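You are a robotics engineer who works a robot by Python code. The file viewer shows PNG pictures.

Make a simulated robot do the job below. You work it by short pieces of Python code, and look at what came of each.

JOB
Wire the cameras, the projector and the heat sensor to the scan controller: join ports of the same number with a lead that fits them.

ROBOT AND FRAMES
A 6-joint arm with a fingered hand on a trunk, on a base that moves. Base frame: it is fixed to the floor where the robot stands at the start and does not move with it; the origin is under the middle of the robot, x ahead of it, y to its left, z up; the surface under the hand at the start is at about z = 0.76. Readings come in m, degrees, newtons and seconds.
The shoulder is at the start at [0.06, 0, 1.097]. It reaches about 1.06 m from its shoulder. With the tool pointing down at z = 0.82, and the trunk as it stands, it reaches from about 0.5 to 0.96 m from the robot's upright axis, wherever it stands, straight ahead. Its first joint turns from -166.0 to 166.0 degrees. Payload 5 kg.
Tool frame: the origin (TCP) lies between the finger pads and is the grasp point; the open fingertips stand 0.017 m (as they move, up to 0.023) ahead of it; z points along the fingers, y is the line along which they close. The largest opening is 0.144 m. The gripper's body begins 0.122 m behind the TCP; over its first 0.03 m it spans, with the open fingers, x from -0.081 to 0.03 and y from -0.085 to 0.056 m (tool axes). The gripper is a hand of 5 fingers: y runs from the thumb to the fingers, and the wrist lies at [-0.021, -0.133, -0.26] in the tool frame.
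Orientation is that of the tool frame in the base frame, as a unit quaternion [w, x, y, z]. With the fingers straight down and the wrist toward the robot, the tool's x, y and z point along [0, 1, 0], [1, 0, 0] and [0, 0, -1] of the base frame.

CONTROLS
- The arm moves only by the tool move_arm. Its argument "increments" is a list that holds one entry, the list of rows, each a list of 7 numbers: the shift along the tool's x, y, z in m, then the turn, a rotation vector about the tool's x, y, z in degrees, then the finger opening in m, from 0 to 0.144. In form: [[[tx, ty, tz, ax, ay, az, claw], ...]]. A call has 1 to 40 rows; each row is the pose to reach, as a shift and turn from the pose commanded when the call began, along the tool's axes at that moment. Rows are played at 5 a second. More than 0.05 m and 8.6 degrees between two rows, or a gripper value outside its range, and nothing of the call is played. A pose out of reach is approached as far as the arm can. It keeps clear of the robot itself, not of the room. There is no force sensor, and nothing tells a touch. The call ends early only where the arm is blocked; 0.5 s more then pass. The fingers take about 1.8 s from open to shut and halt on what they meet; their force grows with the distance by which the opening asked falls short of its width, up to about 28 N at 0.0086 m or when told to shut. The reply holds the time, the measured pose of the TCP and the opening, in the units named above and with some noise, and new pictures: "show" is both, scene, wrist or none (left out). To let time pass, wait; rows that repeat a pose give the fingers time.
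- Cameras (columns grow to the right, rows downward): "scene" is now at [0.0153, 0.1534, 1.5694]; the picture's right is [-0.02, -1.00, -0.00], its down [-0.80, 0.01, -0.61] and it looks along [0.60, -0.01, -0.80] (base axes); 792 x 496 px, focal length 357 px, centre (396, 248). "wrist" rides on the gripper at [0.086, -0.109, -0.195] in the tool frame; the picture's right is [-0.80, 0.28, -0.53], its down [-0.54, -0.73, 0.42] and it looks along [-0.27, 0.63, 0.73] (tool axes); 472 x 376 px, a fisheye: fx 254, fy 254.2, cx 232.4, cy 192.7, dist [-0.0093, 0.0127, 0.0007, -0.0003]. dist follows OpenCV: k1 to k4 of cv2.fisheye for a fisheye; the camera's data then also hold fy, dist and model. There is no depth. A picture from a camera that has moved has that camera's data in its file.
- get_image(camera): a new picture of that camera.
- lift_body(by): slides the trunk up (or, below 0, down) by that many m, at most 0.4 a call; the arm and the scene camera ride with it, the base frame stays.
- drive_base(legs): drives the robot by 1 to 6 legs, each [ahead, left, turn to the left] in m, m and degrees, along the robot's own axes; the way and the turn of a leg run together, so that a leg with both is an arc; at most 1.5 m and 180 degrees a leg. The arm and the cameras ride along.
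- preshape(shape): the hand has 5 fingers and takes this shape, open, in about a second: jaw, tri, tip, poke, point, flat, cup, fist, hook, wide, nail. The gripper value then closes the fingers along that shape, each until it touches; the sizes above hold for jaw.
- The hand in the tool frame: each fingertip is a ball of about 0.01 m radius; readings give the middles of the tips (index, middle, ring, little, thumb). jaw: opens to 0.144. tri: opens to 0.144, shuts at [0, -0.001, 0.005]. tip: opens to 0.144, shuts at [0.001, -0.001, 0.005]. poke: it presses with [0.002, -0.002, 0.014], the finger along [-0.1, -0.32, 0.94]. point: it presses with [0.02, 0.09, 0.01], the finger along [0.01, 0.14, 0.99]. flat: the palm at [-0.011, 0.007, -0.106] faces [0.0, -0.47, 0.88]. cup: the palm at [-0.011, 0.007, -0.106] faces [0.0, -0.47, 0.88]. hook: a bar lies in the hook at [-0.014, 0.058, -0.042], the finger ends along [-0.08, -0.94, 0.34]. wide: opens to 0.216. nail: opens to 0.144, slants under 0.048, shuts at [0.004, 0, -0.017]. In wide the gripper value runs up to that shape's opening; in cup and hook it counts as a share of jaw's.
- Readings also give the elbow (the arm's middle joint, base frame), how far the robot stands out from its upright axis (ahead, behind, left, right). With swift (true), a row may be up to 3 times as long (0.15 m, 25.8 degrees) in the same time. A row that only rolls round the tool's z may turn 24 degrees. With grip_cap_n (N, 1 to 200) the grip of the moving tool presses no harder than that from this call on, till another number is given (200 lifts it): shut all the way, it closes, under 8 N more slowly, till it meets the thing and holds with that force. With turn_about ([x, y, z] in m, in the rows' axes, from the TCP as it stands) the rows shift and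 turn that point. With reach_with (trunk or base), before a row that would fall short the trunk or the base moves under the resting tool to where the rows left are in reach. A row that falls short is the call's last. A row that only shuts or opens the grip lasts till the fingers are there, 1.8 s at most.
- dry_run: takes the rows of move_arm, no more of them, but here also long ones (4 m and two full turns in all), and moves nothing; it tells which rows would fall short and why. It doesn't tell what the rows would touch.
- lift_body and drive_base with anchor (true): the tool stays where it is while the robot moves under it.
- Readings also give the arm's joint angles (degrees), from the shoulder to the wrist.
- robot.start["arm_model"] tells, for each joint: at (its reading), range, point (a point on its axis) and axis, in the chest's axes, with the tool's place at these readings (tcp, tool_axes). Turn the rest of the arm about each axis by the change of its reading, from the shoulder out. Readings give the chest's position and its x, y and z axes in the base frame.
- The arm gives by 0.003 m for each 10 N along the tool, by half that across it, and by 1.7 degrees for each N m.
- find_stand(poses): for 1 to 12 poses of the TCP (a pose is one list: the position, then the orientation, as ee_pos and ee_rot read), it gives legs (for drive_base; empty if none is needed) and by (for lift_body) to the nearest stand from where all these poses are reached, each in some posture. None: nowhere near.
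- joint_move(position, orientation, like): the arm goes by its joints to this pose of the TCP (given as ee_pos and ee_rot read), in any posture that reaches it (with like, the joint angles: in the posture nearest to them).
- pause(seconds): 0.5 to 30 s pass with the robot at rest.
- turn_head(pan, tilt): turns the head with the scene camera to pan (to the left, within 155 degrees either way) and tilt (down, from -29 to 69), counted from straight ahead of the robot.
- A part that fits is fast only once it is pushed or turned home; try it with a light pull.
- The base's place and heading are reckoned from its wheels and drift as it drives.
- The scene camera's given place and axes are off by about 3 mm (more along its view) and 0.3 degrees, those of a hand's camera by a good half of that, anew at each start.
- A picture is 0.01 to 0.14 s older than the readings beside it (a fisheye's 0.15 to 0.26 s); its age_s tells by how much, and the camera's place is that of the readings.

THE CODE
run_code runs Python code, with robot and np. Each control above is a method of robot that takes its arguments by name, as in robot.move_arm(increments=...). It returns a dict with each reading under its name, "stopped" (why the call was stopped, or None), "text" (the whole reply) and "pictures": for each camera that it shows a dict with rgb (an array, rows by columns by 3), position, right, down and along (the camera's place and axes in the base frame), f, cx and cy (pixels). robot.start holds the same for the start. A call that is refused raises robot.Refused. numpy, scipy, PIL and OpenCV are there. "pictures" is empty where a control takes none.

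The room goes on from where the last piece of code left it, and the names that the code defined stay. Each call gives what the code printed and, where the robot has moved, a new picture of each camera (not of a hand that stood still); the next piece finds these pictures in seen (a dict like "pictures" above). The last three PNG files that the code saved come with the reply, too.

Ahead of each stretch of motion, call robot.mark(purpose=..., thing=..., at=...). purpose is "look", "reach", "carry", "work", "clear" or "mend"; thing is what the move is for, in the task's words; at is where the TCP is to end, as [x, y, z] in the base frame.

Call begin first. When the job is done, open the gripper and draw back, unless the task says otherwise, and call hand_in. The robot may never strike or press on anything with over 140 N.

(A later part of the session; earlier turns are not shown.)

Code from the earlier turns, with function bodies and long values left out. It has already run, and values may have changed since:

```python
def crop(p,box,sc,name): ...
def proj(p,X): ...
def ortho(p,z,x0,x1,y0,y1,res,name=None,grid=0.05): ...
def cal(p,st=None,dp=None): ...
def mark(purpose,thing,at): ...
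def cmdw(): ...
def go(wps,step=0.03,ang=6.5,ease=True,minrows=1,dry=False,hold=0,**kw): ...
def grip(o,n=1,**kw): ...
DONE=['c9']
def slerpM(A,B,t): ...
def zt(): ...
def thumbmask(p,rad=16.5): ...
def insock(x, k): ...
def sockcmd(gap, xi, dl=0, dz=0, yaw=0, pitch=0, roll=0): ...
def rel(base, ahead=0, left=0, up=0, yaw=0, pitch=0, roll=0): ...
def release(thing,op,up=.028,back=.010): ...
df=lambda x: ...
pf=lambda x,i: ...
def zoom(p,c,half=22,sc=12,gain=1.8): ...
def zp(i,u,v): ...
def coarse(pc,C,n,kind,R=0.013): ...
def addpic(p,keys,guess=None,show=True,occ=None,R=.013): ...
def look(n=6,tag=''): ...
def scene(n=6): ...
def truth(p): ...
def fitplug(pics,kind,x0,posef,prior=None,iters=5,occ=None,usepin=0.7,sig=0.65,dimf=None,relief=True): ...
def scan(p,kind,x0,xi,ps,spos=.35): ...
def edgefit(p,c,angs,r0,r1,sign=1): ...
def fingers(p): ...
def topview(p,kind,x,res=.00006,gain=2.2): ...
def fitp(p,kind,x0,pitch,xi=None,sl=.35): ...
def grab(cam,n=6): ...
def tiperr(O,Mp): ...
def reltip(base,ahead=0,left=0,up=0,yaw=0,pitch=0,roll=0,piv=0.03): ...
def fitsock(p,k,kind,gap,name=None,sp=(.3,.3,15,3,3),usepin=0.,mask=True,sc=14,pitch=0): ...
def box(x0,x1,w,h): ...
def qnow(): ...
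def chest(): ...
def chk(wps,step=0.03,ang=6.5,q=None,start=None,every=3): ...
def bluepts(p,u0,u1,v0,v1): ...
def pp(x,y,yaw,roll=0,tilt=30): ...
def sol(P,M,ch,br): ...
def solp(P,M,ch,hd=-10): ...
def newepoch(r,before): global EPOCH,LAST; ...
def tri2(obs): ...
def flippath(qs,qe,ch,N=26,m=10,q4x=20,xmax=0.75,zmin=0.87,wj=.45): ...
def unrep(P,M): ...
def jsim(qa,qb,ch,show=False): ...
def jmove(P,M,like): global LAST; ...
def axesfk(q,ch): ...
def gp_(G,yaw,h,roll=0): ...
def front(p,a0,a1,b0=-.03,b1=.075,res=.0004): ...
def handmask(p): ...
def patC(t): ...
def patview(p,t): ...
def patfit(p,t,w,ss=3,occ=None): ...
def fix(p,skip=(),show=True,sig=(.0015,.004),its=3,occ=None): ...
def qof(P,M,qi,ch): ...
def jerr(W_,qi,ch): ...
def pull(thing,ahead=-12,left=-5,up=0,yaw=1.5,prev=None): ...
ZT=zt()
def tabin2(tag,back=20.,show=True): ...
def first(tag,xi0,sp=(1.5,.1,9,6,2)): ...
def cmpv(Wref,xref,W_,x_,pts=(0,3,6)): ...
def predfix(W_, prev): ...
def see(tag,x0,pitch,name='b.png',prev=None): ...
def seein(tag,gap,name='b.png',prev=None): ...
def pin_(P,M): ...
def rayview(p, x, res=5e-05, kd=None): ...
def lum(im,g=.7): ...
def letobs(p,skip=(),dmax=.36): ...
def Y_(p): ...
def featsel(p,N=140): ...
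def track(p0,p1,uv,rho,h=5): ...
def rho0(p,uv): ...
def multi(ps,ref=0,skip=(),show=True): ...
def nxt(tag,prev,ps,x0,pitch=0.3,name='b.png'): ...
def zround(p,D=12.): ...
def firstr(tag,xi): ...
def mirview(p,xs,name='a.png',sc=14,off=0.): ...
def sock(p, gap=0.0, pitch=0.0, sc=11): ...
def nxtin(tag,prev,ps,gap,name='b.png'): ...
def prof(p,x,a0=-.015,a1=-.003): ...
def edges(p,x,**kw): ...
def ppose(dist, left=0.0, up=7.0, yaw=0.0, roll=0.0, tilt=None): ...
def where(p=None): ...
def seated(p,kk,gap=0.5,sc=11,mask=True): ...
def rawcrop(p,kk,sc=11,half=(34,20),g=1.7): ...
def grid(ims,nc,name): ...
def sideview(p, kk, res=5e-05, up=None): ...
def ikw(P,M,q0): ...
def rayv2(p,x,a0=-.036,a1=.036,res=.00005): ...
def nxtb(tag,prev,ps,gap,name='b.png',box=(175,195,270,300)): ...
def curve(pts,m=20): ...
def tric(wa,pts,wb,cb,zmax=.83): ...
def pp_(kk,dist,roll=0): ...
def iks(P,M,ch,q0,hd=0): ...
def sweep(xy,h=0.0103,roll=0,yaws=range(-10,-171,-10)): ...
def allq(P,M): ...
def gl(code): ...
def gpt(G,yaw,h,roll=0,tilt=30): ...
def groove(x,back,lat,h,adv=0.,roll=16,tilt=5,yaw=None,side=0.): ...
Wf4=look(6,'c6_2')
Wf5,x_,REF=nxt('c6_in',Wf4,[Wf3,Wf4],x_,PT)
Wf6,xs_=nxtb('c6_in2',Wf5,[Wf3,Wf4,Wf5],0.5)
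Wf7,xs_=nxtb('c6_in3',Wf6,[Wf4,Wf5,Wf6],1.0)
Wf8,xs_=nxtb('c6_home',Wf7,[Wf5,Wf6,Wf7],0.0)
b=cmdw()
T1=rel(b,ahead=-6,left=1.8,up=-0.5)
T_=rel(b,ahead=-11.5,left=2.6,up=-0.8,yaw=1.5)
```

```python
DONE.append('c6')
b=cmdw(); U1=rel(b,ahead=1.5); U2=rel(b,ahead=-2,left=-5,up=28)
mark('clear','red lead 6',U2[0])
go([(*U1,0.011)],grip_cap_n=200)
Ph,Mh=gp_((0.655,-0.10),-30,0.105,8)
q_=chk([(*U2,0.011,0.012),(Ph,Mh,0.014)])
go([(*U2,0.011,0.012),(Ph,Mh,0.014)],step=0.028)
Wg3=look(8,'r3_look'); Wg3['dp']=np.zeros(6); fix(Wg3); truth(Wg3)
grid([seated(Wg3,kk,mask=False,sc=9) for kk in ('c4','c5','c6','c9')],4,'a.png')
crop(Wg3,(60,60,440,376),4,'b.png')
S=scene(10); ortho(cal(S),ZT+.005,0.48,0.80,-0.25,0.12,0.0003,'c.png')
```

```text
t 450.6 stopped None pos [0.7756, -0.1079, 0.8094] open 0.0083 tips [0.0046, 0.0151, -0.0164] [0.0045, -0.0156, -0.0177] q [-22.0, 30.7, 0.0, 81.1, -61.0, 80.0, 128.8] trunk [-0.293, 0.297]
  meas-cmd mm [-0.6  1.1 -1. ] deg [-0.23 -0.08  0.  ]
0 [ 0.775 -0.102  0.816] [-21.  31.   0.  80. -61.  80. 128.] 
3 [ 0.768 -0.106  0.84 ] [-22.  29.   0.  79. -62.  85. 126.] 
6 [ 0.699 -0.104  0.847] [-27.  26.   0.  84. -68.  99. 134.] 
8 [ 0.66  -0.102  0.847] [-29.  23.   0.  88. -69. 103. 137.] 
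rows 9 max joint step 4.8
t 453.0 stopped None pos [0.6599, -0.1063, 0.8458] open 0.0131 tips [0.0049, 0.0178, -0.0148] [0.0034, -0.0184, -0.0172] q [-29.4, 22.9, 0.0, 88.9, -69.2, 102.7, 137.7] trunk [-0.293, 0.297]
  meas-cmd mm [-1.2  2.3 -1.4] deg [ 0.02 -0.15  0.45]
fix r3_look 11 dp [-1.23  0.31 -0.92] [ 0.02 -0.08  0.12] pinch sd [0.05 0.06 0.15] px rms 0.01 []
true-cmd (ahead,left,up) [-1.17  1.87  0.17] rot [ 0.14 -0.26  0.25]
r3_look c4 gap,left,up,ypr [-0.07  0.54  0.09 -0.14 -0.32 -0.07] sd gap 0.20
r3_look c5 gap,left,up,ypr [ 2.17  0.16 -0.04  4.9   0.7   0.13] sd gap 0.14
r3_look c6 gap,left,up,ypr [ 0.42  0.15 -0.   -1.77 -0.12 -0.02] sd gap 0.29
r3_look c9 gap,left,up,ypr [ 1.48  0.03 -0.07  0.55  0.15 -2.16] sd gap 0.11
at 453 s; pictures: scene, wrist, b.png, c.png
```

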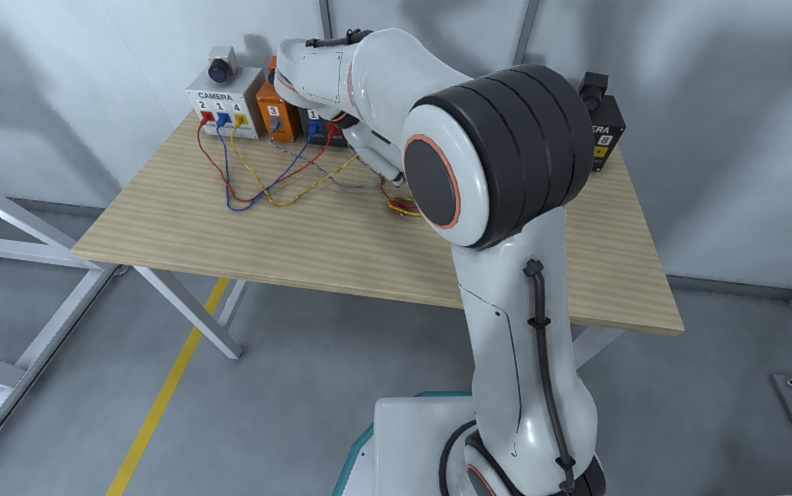

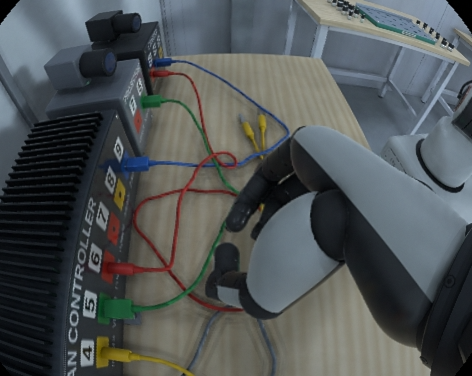

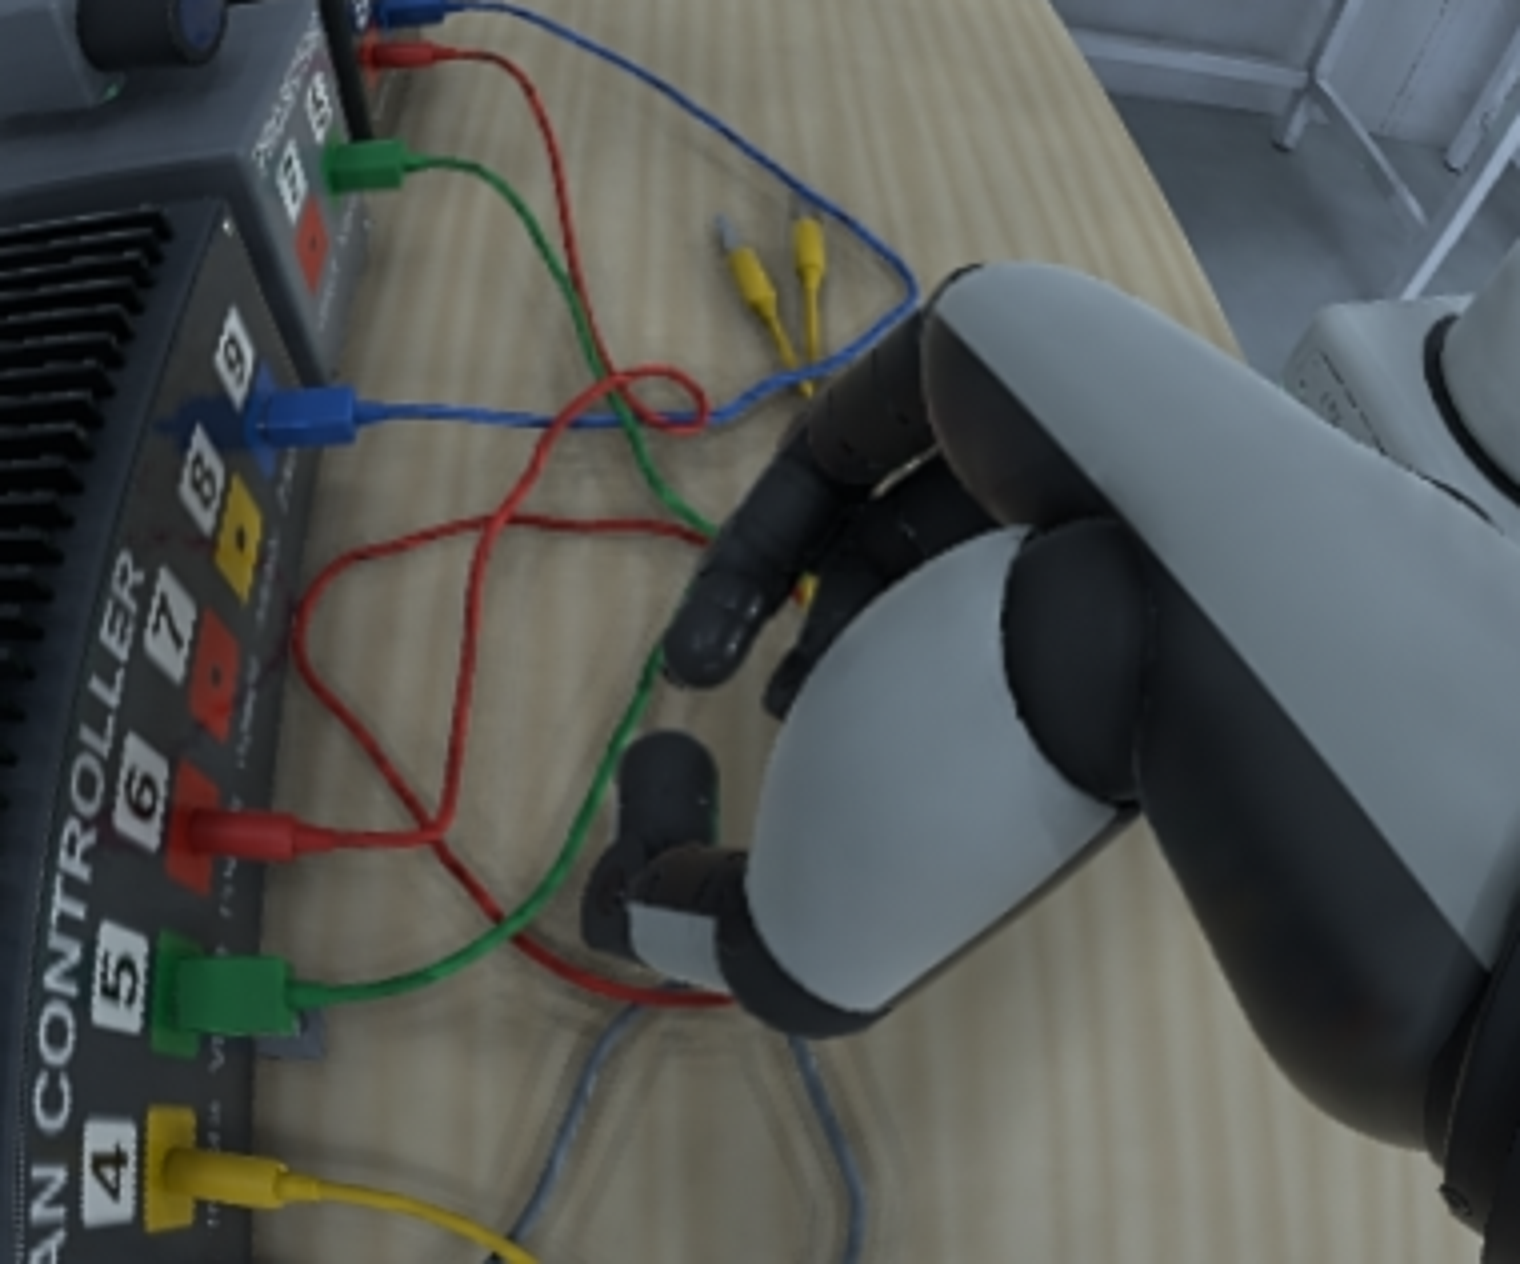

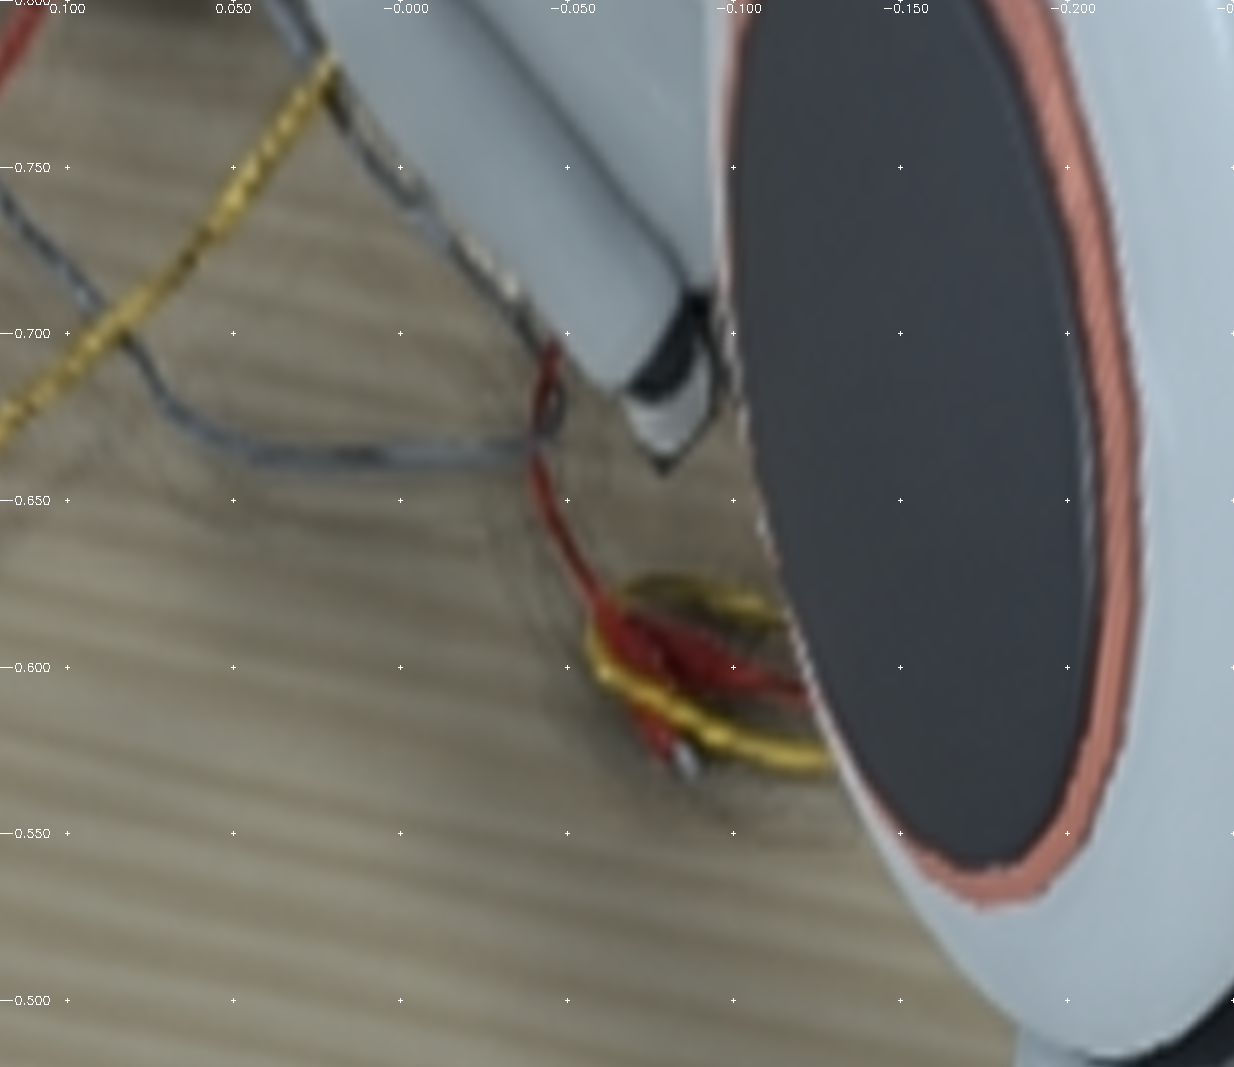

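```python
seeds=[[a_,20,0,105,b_,c_,d_] for a_ in (-15,) for b_ in (-140,-70,0,70,140) for c_ in (-90,90) for d_ in (-130,0,130)]
for nm,PM in (('c7',pp_('c7',0.02,11)),('c7far',pp_('c7',0.05,11)),('d7',pp_('d7',0.02,-14)),('c8',pp_('c8',0.04,3)),('d8',pp_('d8',0.02,11))):
    print(nm,allq(*PM))
for yaw in range(-180,180,20): print(yaw,allq(*gp_((0.595,-0.085),yaw,0.0103,3)))
```

```text
c7 [[-18, 30, 0, 84, -62, 74, 127], [-18, 30, 0, 84, 159, -74, -11]]
c7far [[-18, 30, 0, 84, -62, 74, 127], [-18, 30, 0, 84, 159, -74, -11]]
d7 [[-9, 28, 0, 95, -89, 78, 128], [-9, 28, 0, 95, 135, -78, -8]]
c8 [[-16, 29, 0, 86, -70, 77, 127], [-16, 29, 0, 86, 153, -77, -10]]
d8 [[24, 22, 0, 95, -47, 42, 102], [24, 22, 0, 95, 155, -42, -56]]
-180 [[-1, 43, 0, 72, -108, -113, 131], [-1, 43, 0, 72, -2, 113, -123]]
-160 [[-6, 50, 0, 61, -105, -131, 132], [-6, 50, 0, 61, -20, 131, -143]]
-140 [[-11, 54, 0, 53, -102, -148, 132], [-11, 54, 0, 53, -41, 148, -168]]
-120 [[-16, 55, 0, 52, -104, -158, 126], [-16, 55, 0, 52, -61, 158, 168]]
-100 [[-21, 52, 0, 57, -120, -153, 105], [-21, 52, 0, 57, -68, 153, 157]]
-80 [[-26, 46, 0, 67, -142, -138, 80], [-26, 46, 0, 67, -67, 138, 154]]
-60 [[-30, 39, 0, 80, -162, -122, 57], [-30, 39, 0, 80, -66, 122, 153]]
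-40 [[-33, 30, 0, 94, -66, 105, 152]]
-20 [[-35, 22, 0, 107, -69, 88, 150], [-35, 22, 0, 107, 163, -88, 22]]
0 [[-34, 13, 0, 119, -72, 71, 148], [-34, 13, 0, 119, 147, -71, 7]]
20 [[-30, 5, 0, 130, -77, 51, 145], [-30, 5, 0, 130, 130, -51, -8]]
40 [[-22, -1, 0, 136, -82, 29, 140], [-22, -1, 0, 136, 112, -29, -25]]
60 [[-11, -2, 0, 137, -78, 4, 126], [-11, -2, 0, 137, 104, -4, -52]]
80 [[-2, 2, 0, 133, -98, -20, 136], [-2, 2, 0, 133, 72, 20, -53]]
100 [[4, 9, 0, 124, -102, -41, 133], [4, 9, 0, 124, 57, 41, -68]]
120 [[6, 18, 0, 112, -106, -60, 131], [6, 18, 0, 112, 42, 60, -81]]
140 [[6, 27, 0, 99, -109, -78, 131], [6, 27, 0, 99, 27, 78, -93]]
160 [[3, 35, 0, 86, -109, -95, 131], [3, 35, 0, 86, 13, 95, -107]]
at 453 s; pictures: none, as the robot has not moved
```

```python
Ph,Mh=gpt((0.61,-0.035),-110,0.07,8,10)
q_=chk([(Ph,Mh,0.008)],step=0.03)
mark('reach','red lead 7',Ph)
go([(Ph,Mh,0.008)],step=0.03)
Wg4=look(10,'r3_hov'); w_=cal(Wg4)
crop(Wg4,(100,170,300,360),6,'a.png')
ortho(w_,ZT+.006,0.53,0.73,-0.24,0.0,0.0002,'b.png',grid=0.025)
S=scene(12); ortho(cal(S),ZT+.006,0.53,0.73,-0.24,0.0,0.0002,'c.png',grid=0.025)
```

```text
0 [ 0.659 -0.099  0.846] [-29.  24.   0.  87. -69. 105. 138.] 
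3 [ 0.648 -0.085  0.838] [-28.  31.   0.  75. -66. 120. 140.] 
6 [ 0.637 -0.07   0.83 ] [-25.  37.   0.  66. -63. 132. 143.] 
9 [ 0.626 -0.055  0.822] [-23.  41.   0.  59. -58. 140. 151.] 
12 [ 0.615 -0.04   0.814] [-19.  42.   0.  58. -46. 139. 165.] 
14 [ 0.612 -0.035  0.811] [-18.  42.   0.  59. -40. 137. 171.] 
rows 15 max joint step 5.3
t 456.3 stopped None pos [0.6105, -0.0397, 0.8102] open 0.0079 tips [0.005, 0.0151, -0.0151] [0.0027, -0.0164, -0.0178] q [-18.7, 41.8, 0.0, 59.5, -40.2, 136.5, 171.0] trunk [-0.293, 0.297]
  meas-cmd mm [-2.1  1.6 -1.2] deg [-0.29  0.17  0.34]
at 456 s; pictures: scene, wrist, a.png, b.png, c.png
```

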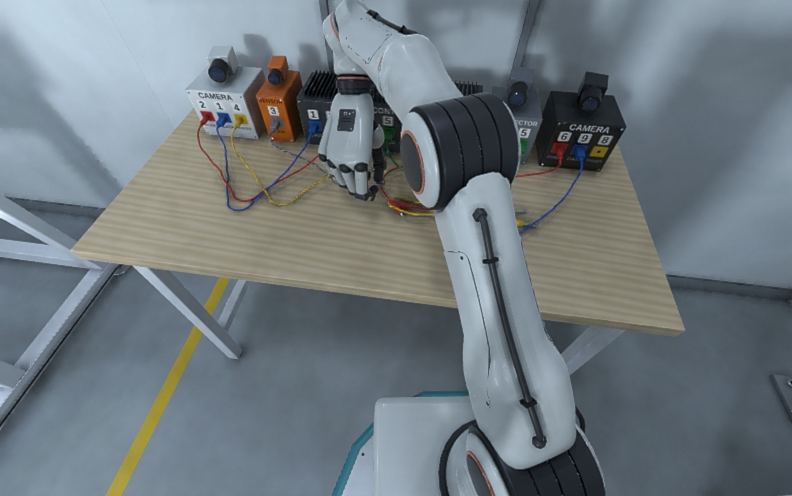

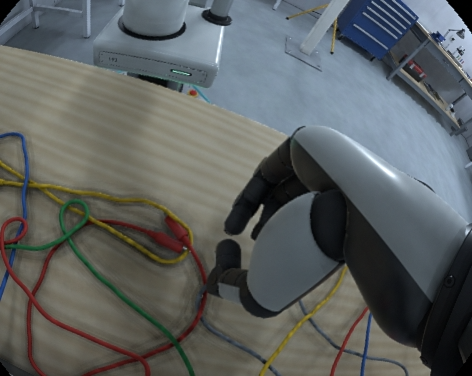

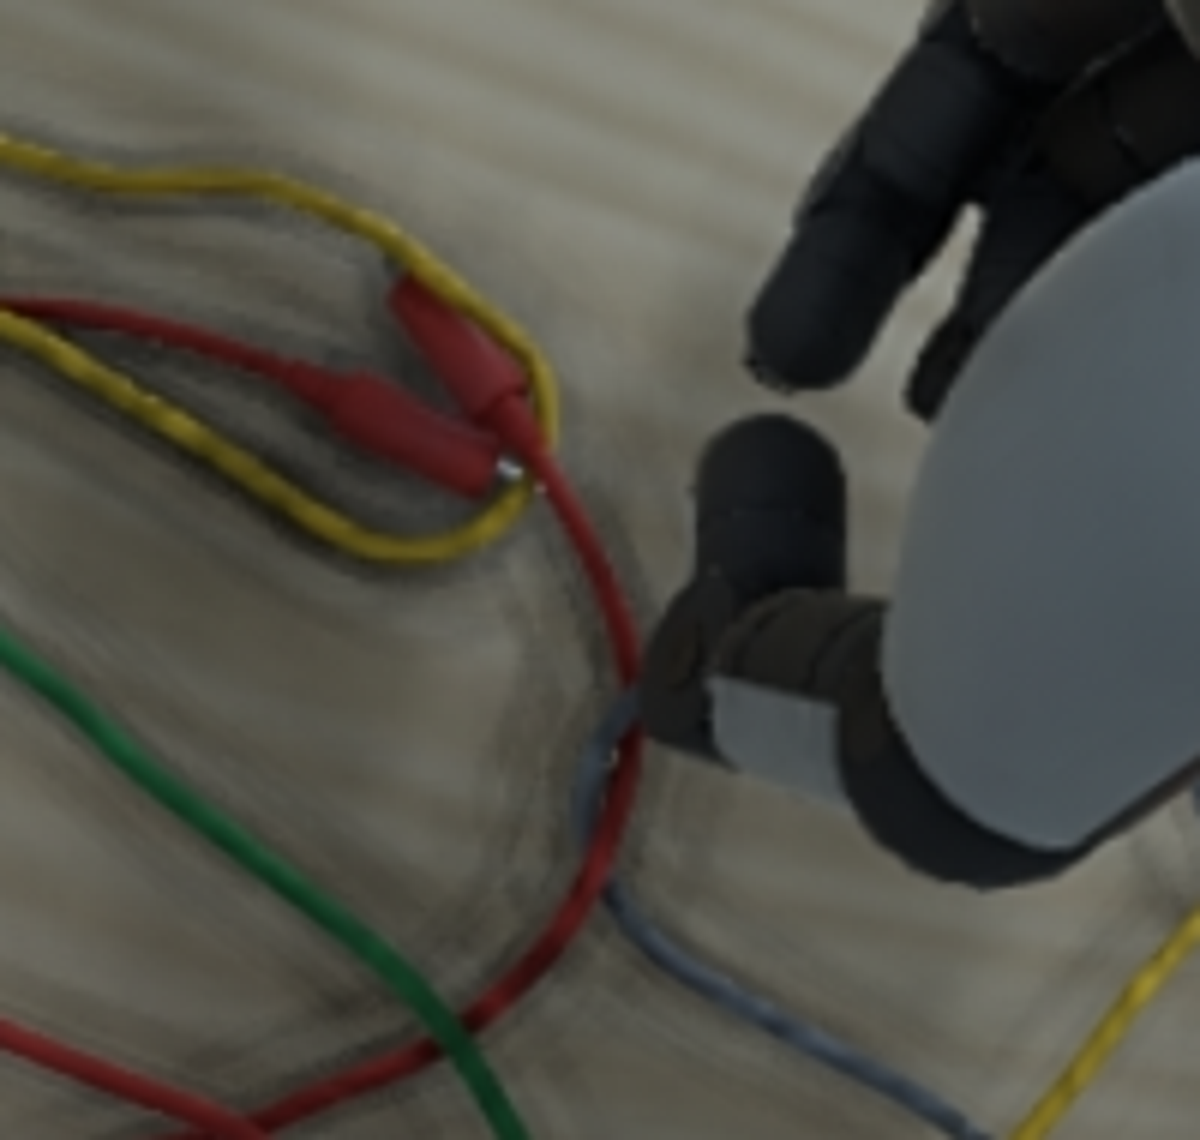

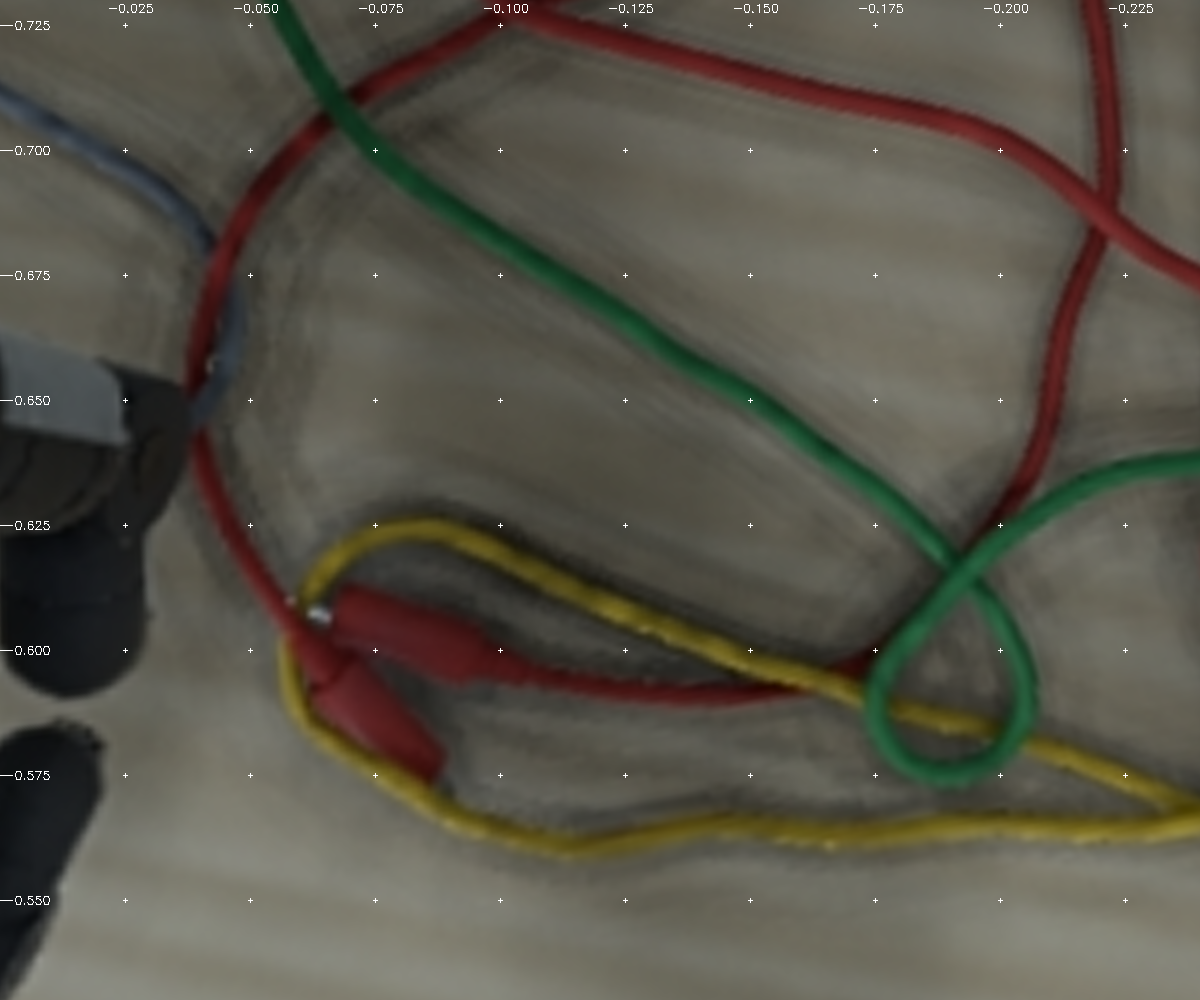

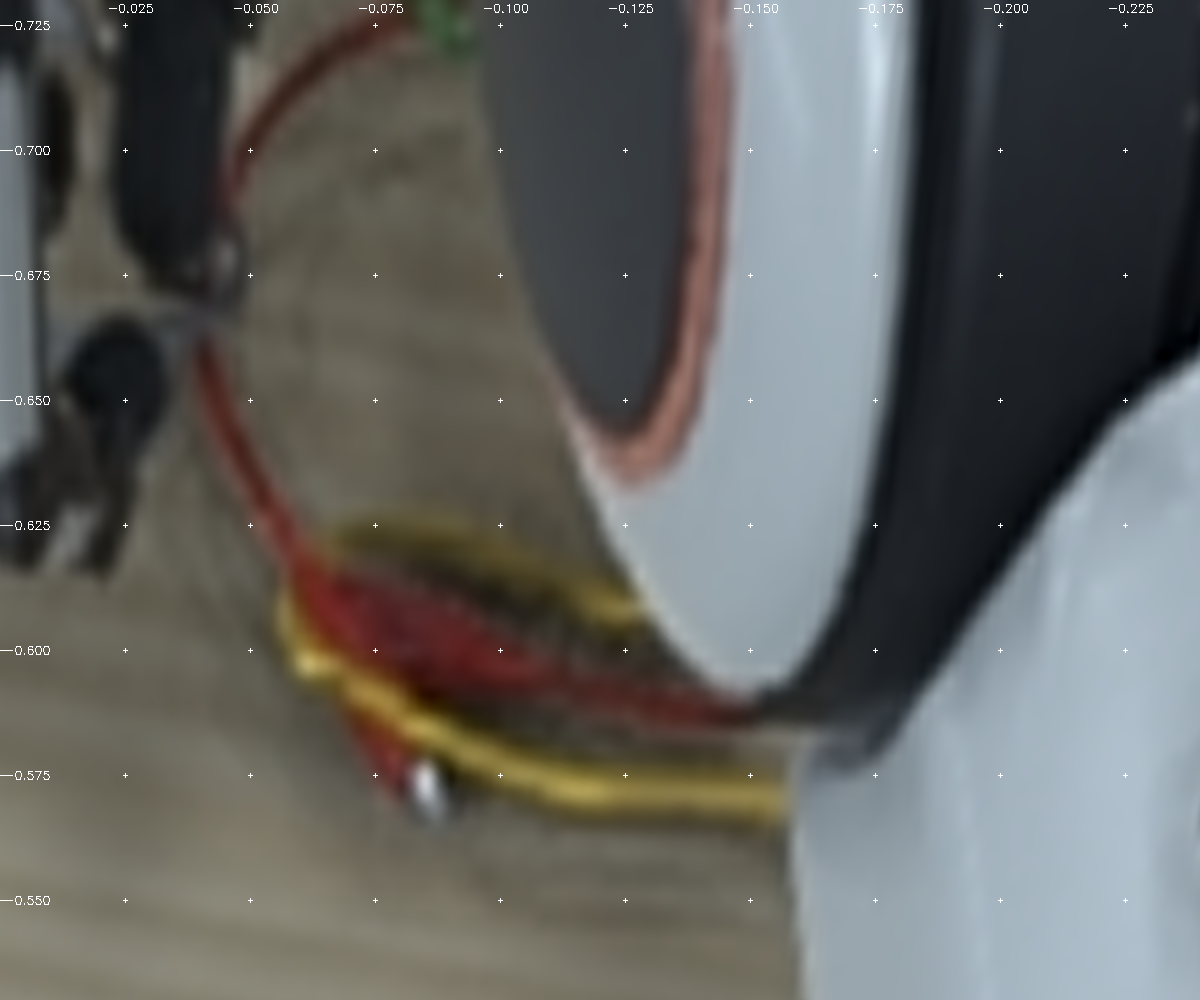

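```python
w_=cal(Wg4); s_=cal(S)
cb=curve(proj(s_,np.array([[x+0.0,y,ZT+.006] for x,y in ((0.570,-0.157),(0.5705,-0.135),(0.5715,-0.118),(0.576,-0.10),(0.584,-0.083),(0.592,-0.07))])-[0.0025,0,0]))
print(w_['position'].round(3))
print(tric(w_,[(125,200.5),(133,200.3),(141.7,200.3),(148,201.5),(155,204.2),(166.7,210.8)],s_,cb).round(4))
for h_ in (0.016,):
    for tl_,rl in ((10,5),(15,5),(20,3)):
        print(tl_,rl,ikw(*gpt((0.564,-0.128),-90,h_,rl,tl_),qnow()),ikw(*gpt((0.47,-0.16),-90,0.06,rl,tl_),qnow()))
```

```text
[ 0.668 -0.105  1.031]
[[ 0.5658 -0.1353  0.7684  0.2529]
 [ 0.5646 -0.1264  0.7702  0.0389]
 [ 0.5637 -0.1168  0.7721  0.1559]
 [ 0.5642 -0.1097  0.7732  0.0473]
 [ 0.5661 -0.1017  0.7735  0.1497]
 [ 0.5716 -0.0881  0.7741  0.0752]]
10 5 (array([-15.,  33.,   0.,  82., -42., 121., 156.]), 0.0) (array([-14.,  15.,   0., 102., -41., 119., 157.]), 0.0)
15 5 (array([-17.,  34.,   0.,  81., -46., 123., 159.]), 0.0) (array([-16.,  16.,   0., 101., -44., 120., 161.]), 0.0)
20 3 (array([-18.,  37.,   0.,  78., -52., 129., 159.]), 0.0) (array([-18.,  19.,   0.,  99., -49., 124., 162.]), 0.0)
at 456 s; pictures: none, as the robot has not moved
```

```python
Pg,Mg=gpt((0.5650,-0.126),-88,0.0175,5,15); Ph,Mh=gpt((0.567,-0.118),-90,0.036,5,15)
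mark('reach','yellow lead 8',Pg)
go([(Ph,Mh,0.011),(Pg,Mg,0.011,0.008)],step=0.022)
grip(0.0,grip_cap_n=10)
L1=gpt((0.556,-0.127),-88,0.045,5,15); L2=gpt((0.525,-0.135),-88,0.085,5,15)
mark('carry','yellow lead 8',L2[0])
go([(*L1,0.0,0.012),(*L2,0.0)],step=0.018,grip_cap_n=10)
Wg5=look(8,'y_lift'); w_=cal(Wg5)
crop(Wg5,(100,170,400,376),4.5,'a.png')
S=scene(12); ortho(cal(S),ZT+.006,0.48,0.73,-0.24,0.05,0.00025,'c.png',grid=0.025)
```

```text
t 458.5 stopped None pos [0.5646, -0.1334, 0.7595] open 0.0097 tips [0.0049, 0.0155, -0.0148] [0.0033, -0.0171, -0.0182] q [-17.5, 33.8, 0.0, 81.6, -46.7, 123.3, 158.1] trunk [-0.293, 0.297]
  meas-cmd mm [-1.4 -0.3  0.6] deg [-0.22  0.16  0.11]
t 459.4 stopped None pos [0.5648, -0.1332, 0.7597] open 0.0 tips [0.005, 0.0086, -0.0139] [0.003, -0.0121, -0.0178] q [-17.5, 33.8, 0.0, 81.5, -46.7, 123.4, 158.1] trunk [-0.293, 0.297]
  meas-cmd mm [-1.2 -0.1  0.8] deg [-0.22  0.16  0.11]
t 461.9 stopped None pos [0.5245, -0.1417, 0.825] open 0.0 tips [0.0062, 0.0072, -0.0161] [0.0038, -0.0105, -0.0175] q [-17.8, 23.7, 0.0, 87.2, -51.1, 130.6, 153.6] trunk [-0.293, 0.297]
  meas-cmd mm [-1.4  0.2 -1.4] deg [-0.13  0.1   0.2 ]
at 462 s; pictures: scene, wrist, a.png, c.png
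```

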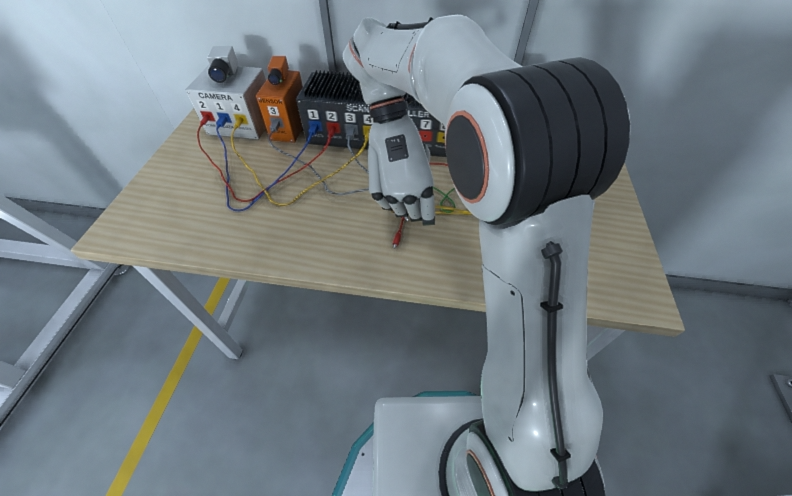

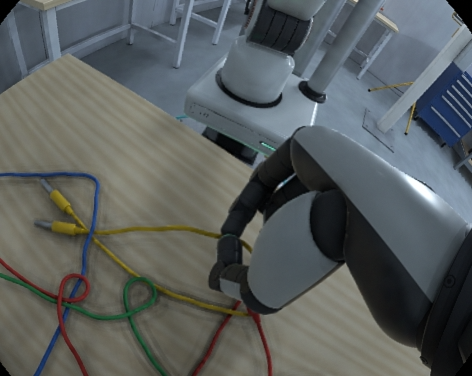

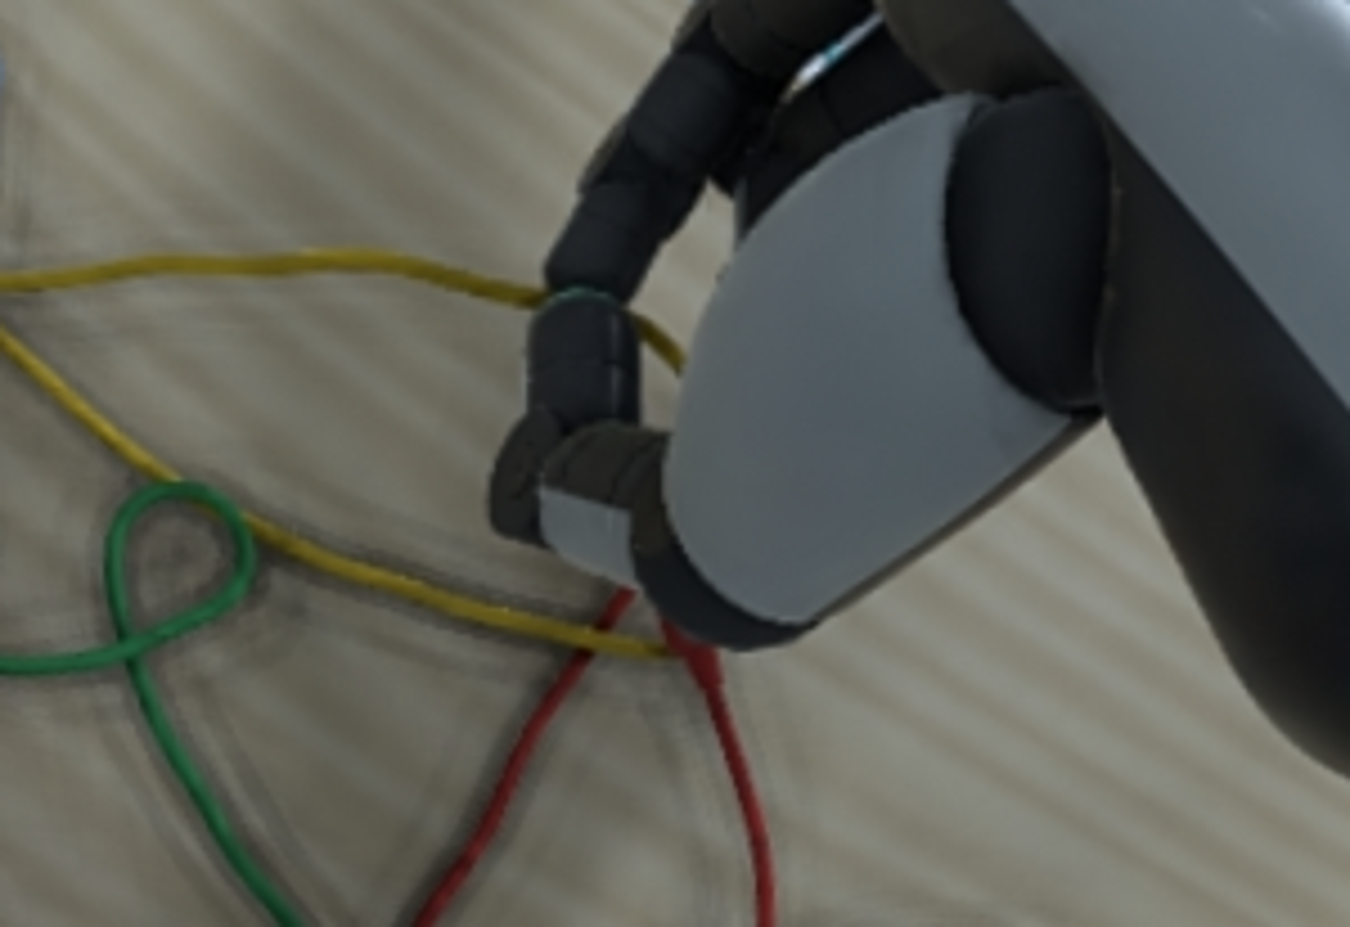

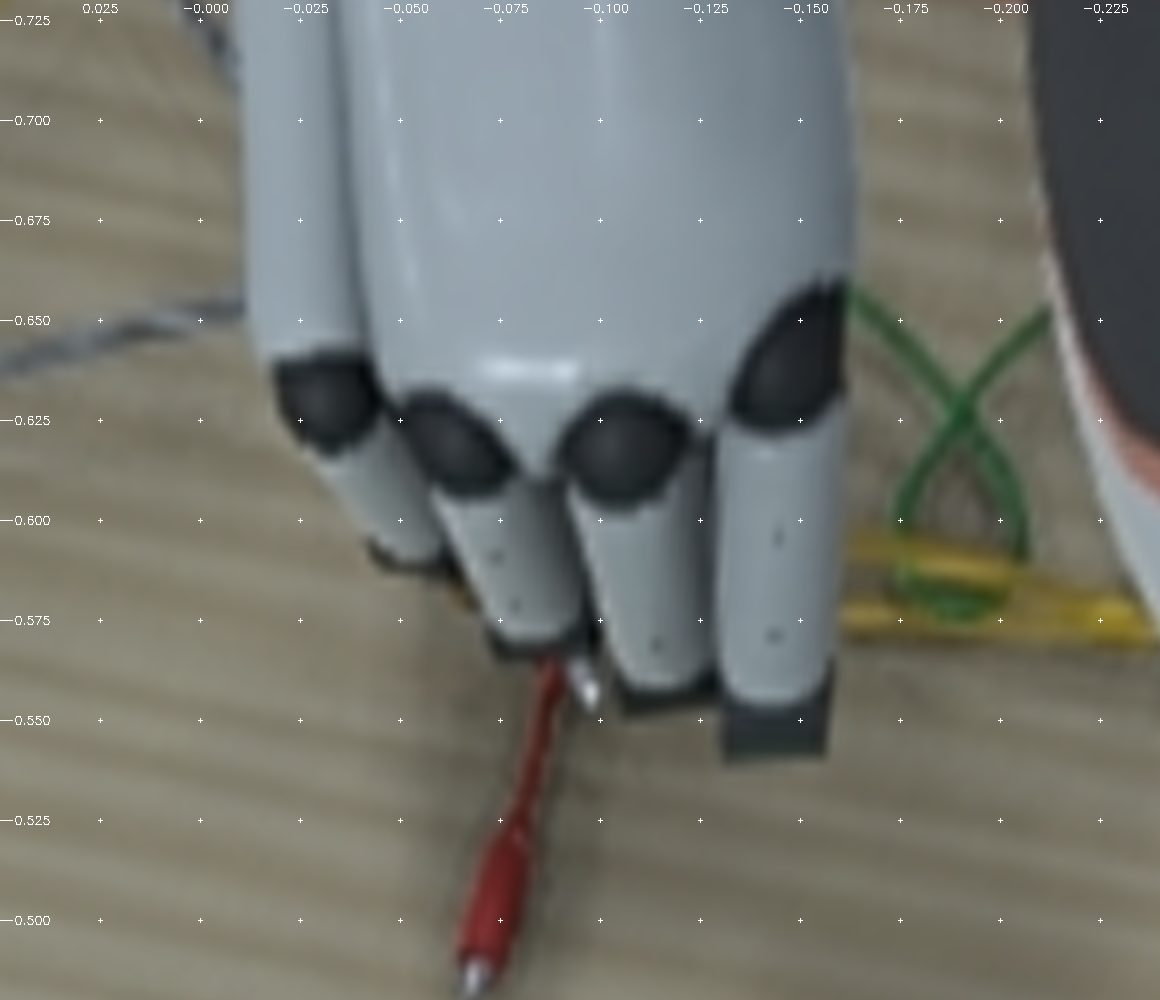

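```python
L1=gpt((0.495,-0.165),-95,0.095,5,15); L2=gpt((0.465,-0.205),-105,0.075,5,15)
mark('carry','yellow lead 8',L2[0])
go([(*L1,0.0),(*L2,0.0)],step=0.018,grip_cap_n=10)
Wg6=look(8,'y_lift2'); w_=cal(Wg6)
S=scene(12); ortho(cal(S),ZT+.006,0.44,0.80,-0.30,0.12,0.0003,'c.png',grid=0.025)
```

```text
t 464.2 stopped None pos [0.4643, -0.2104, 0.8164] open 0.0 tips [0.0062, 0.0072, -0.0161] [0.0038, -0.0105, -0.0175] q [-7.7, 15.0, 0.0, 100.7, -42.2, 123.0, 164.9] trunk [-0.293, 0.297]
  meas-cmd mm [-1.   1.2  0. ] deg [-0.11 -0.13  0.17]
at 464 s; pictures: scene, wrist, c.png
```

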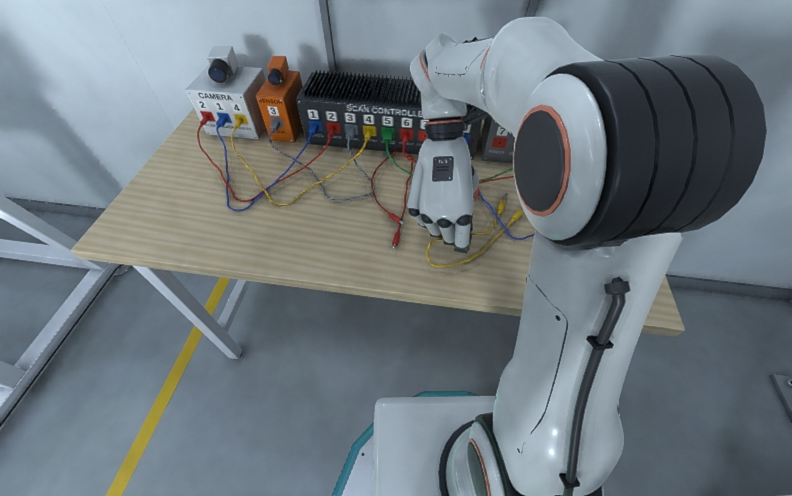

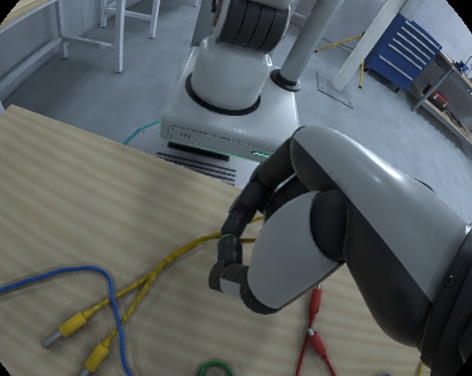

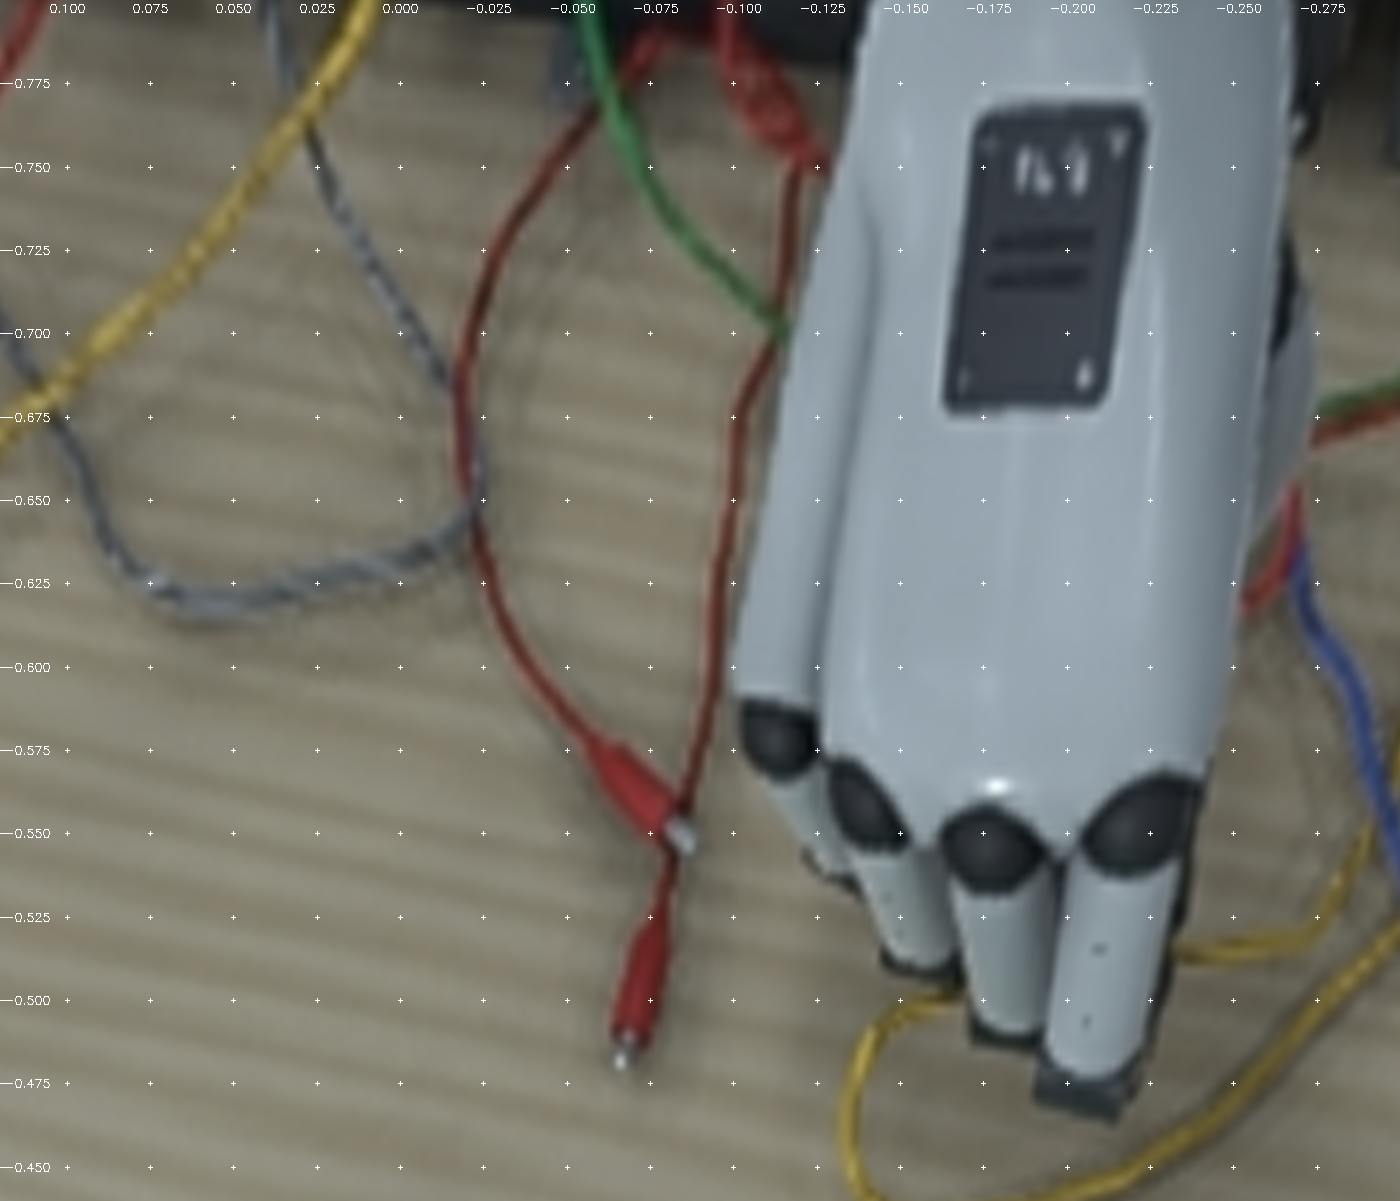

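```python
D1=gpt((0.49,-0.205),-100,0.014,5,15); D2=gpt((0.49,-0.195),-95,0.06,5,15)
mark('carry','yellow lead 8',D1[0])
go([(*D1,0.0)],step=0.018,grip_cap_n=10)
mark('clear','yellow lead 8',D2[0])
go([(*D1,0.012),(*D2,0.016,0.018)],grip_cap_n=200)
Wg7=look(8,'y_down'); w_=cal(Wg7)
S=scene(12); ortho(cal(S),ZT+.006,0.42,0.80,-0.36,0.12,0.00035,'c.png',grid=0.025)
for tl_ in (0,15,30):
  for rl in (-15,3,20):
    q_=qnow(); out=[]
    for yaw in range(-90,171,10):
        q2_,e=ikw(*gpt((0.56,-0.12),yaw,0.12,rl,tl_),q_); out.append((yaw,q2_[4],q2_[5],q2_[6],abs(q2_-q_).max(),e)); q_=q2_
    out=np.array(out); print(tl_,rl,'min q6',out[:,2].min(),'max step',out[1:,4].max(),'err',out[:,5].max(),'end',q_)
```

```text
t 465.7 stopped None pos [0.4899, -0.2121, 0.7543] open 0.0 tips [0.0062, 0.0072, -0.0161] [0.0038, -0.0105, -0.0175] q [-8.5, 22.1, 0.0, 100.0, -39.2, 113.4, 166.6] trunk [-0.293, 0.297]
  meas-cmd mm [-0.4 -0.3 -1.1] deg [-0.07  0.05  0.17]
t 467.3 stopped None pos [0.4888, -0.2, 0.8007] open 0.015 tips [0.0042, 0.0176, -0.0164] [0.003, -0.0193, -0.0173] q [-10.9, 18.7, 0.0, 97.9, -45.0, 121.3, 159.6] trunk [-0.293, 0.297]
  meas-cmd mm [-1.7  1.7 -0.7] deg [0.17 0.12 0.01]
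0 -15 min q6 13.0 max step 63.0 err 0.0486 end [  12.    9.    0.  107.   28.   90. -139.]
0 3 min q6 41.0 max step 21.0 err 0.0 end [   3.    7.    0.  102.   12.   83. -120.]
0 20 min q6 65.0 max step 13.0 err 0.0 end [  -6.    9.    0.   97.   -7.   83. -104.]
15 -15 min q6 9.0 max step 83.0 err 0.055 end [  11.   20.    0.   96.   17.  106. -135.]
15 3 min q6 36.0 max step 25.0 err 0.0 end [   4.   18.    0.   91.    5.  100. -118.]
15 20 min q6 57.0 max step 15.0 err 0.0 end [  -4.   19.    0.   86.  -11.  101. -104.]
30 -15 min q6 -123.0 max step 37.0 err 0.0661 end [  10.   30.    0.   85.  -87. -123.  131.]
30 3 min q6 23.0 max step 38.0 err 0.0 end [   5.   28.    0.   81.   -3.  118. -118.]
30 20 min q6 42.0 max step 22.0 err 0.0061 end [  -2.   29.    0.   76.  -16.  118. -106.]
at 467 s; pictures: scene, wrist, c.png
```

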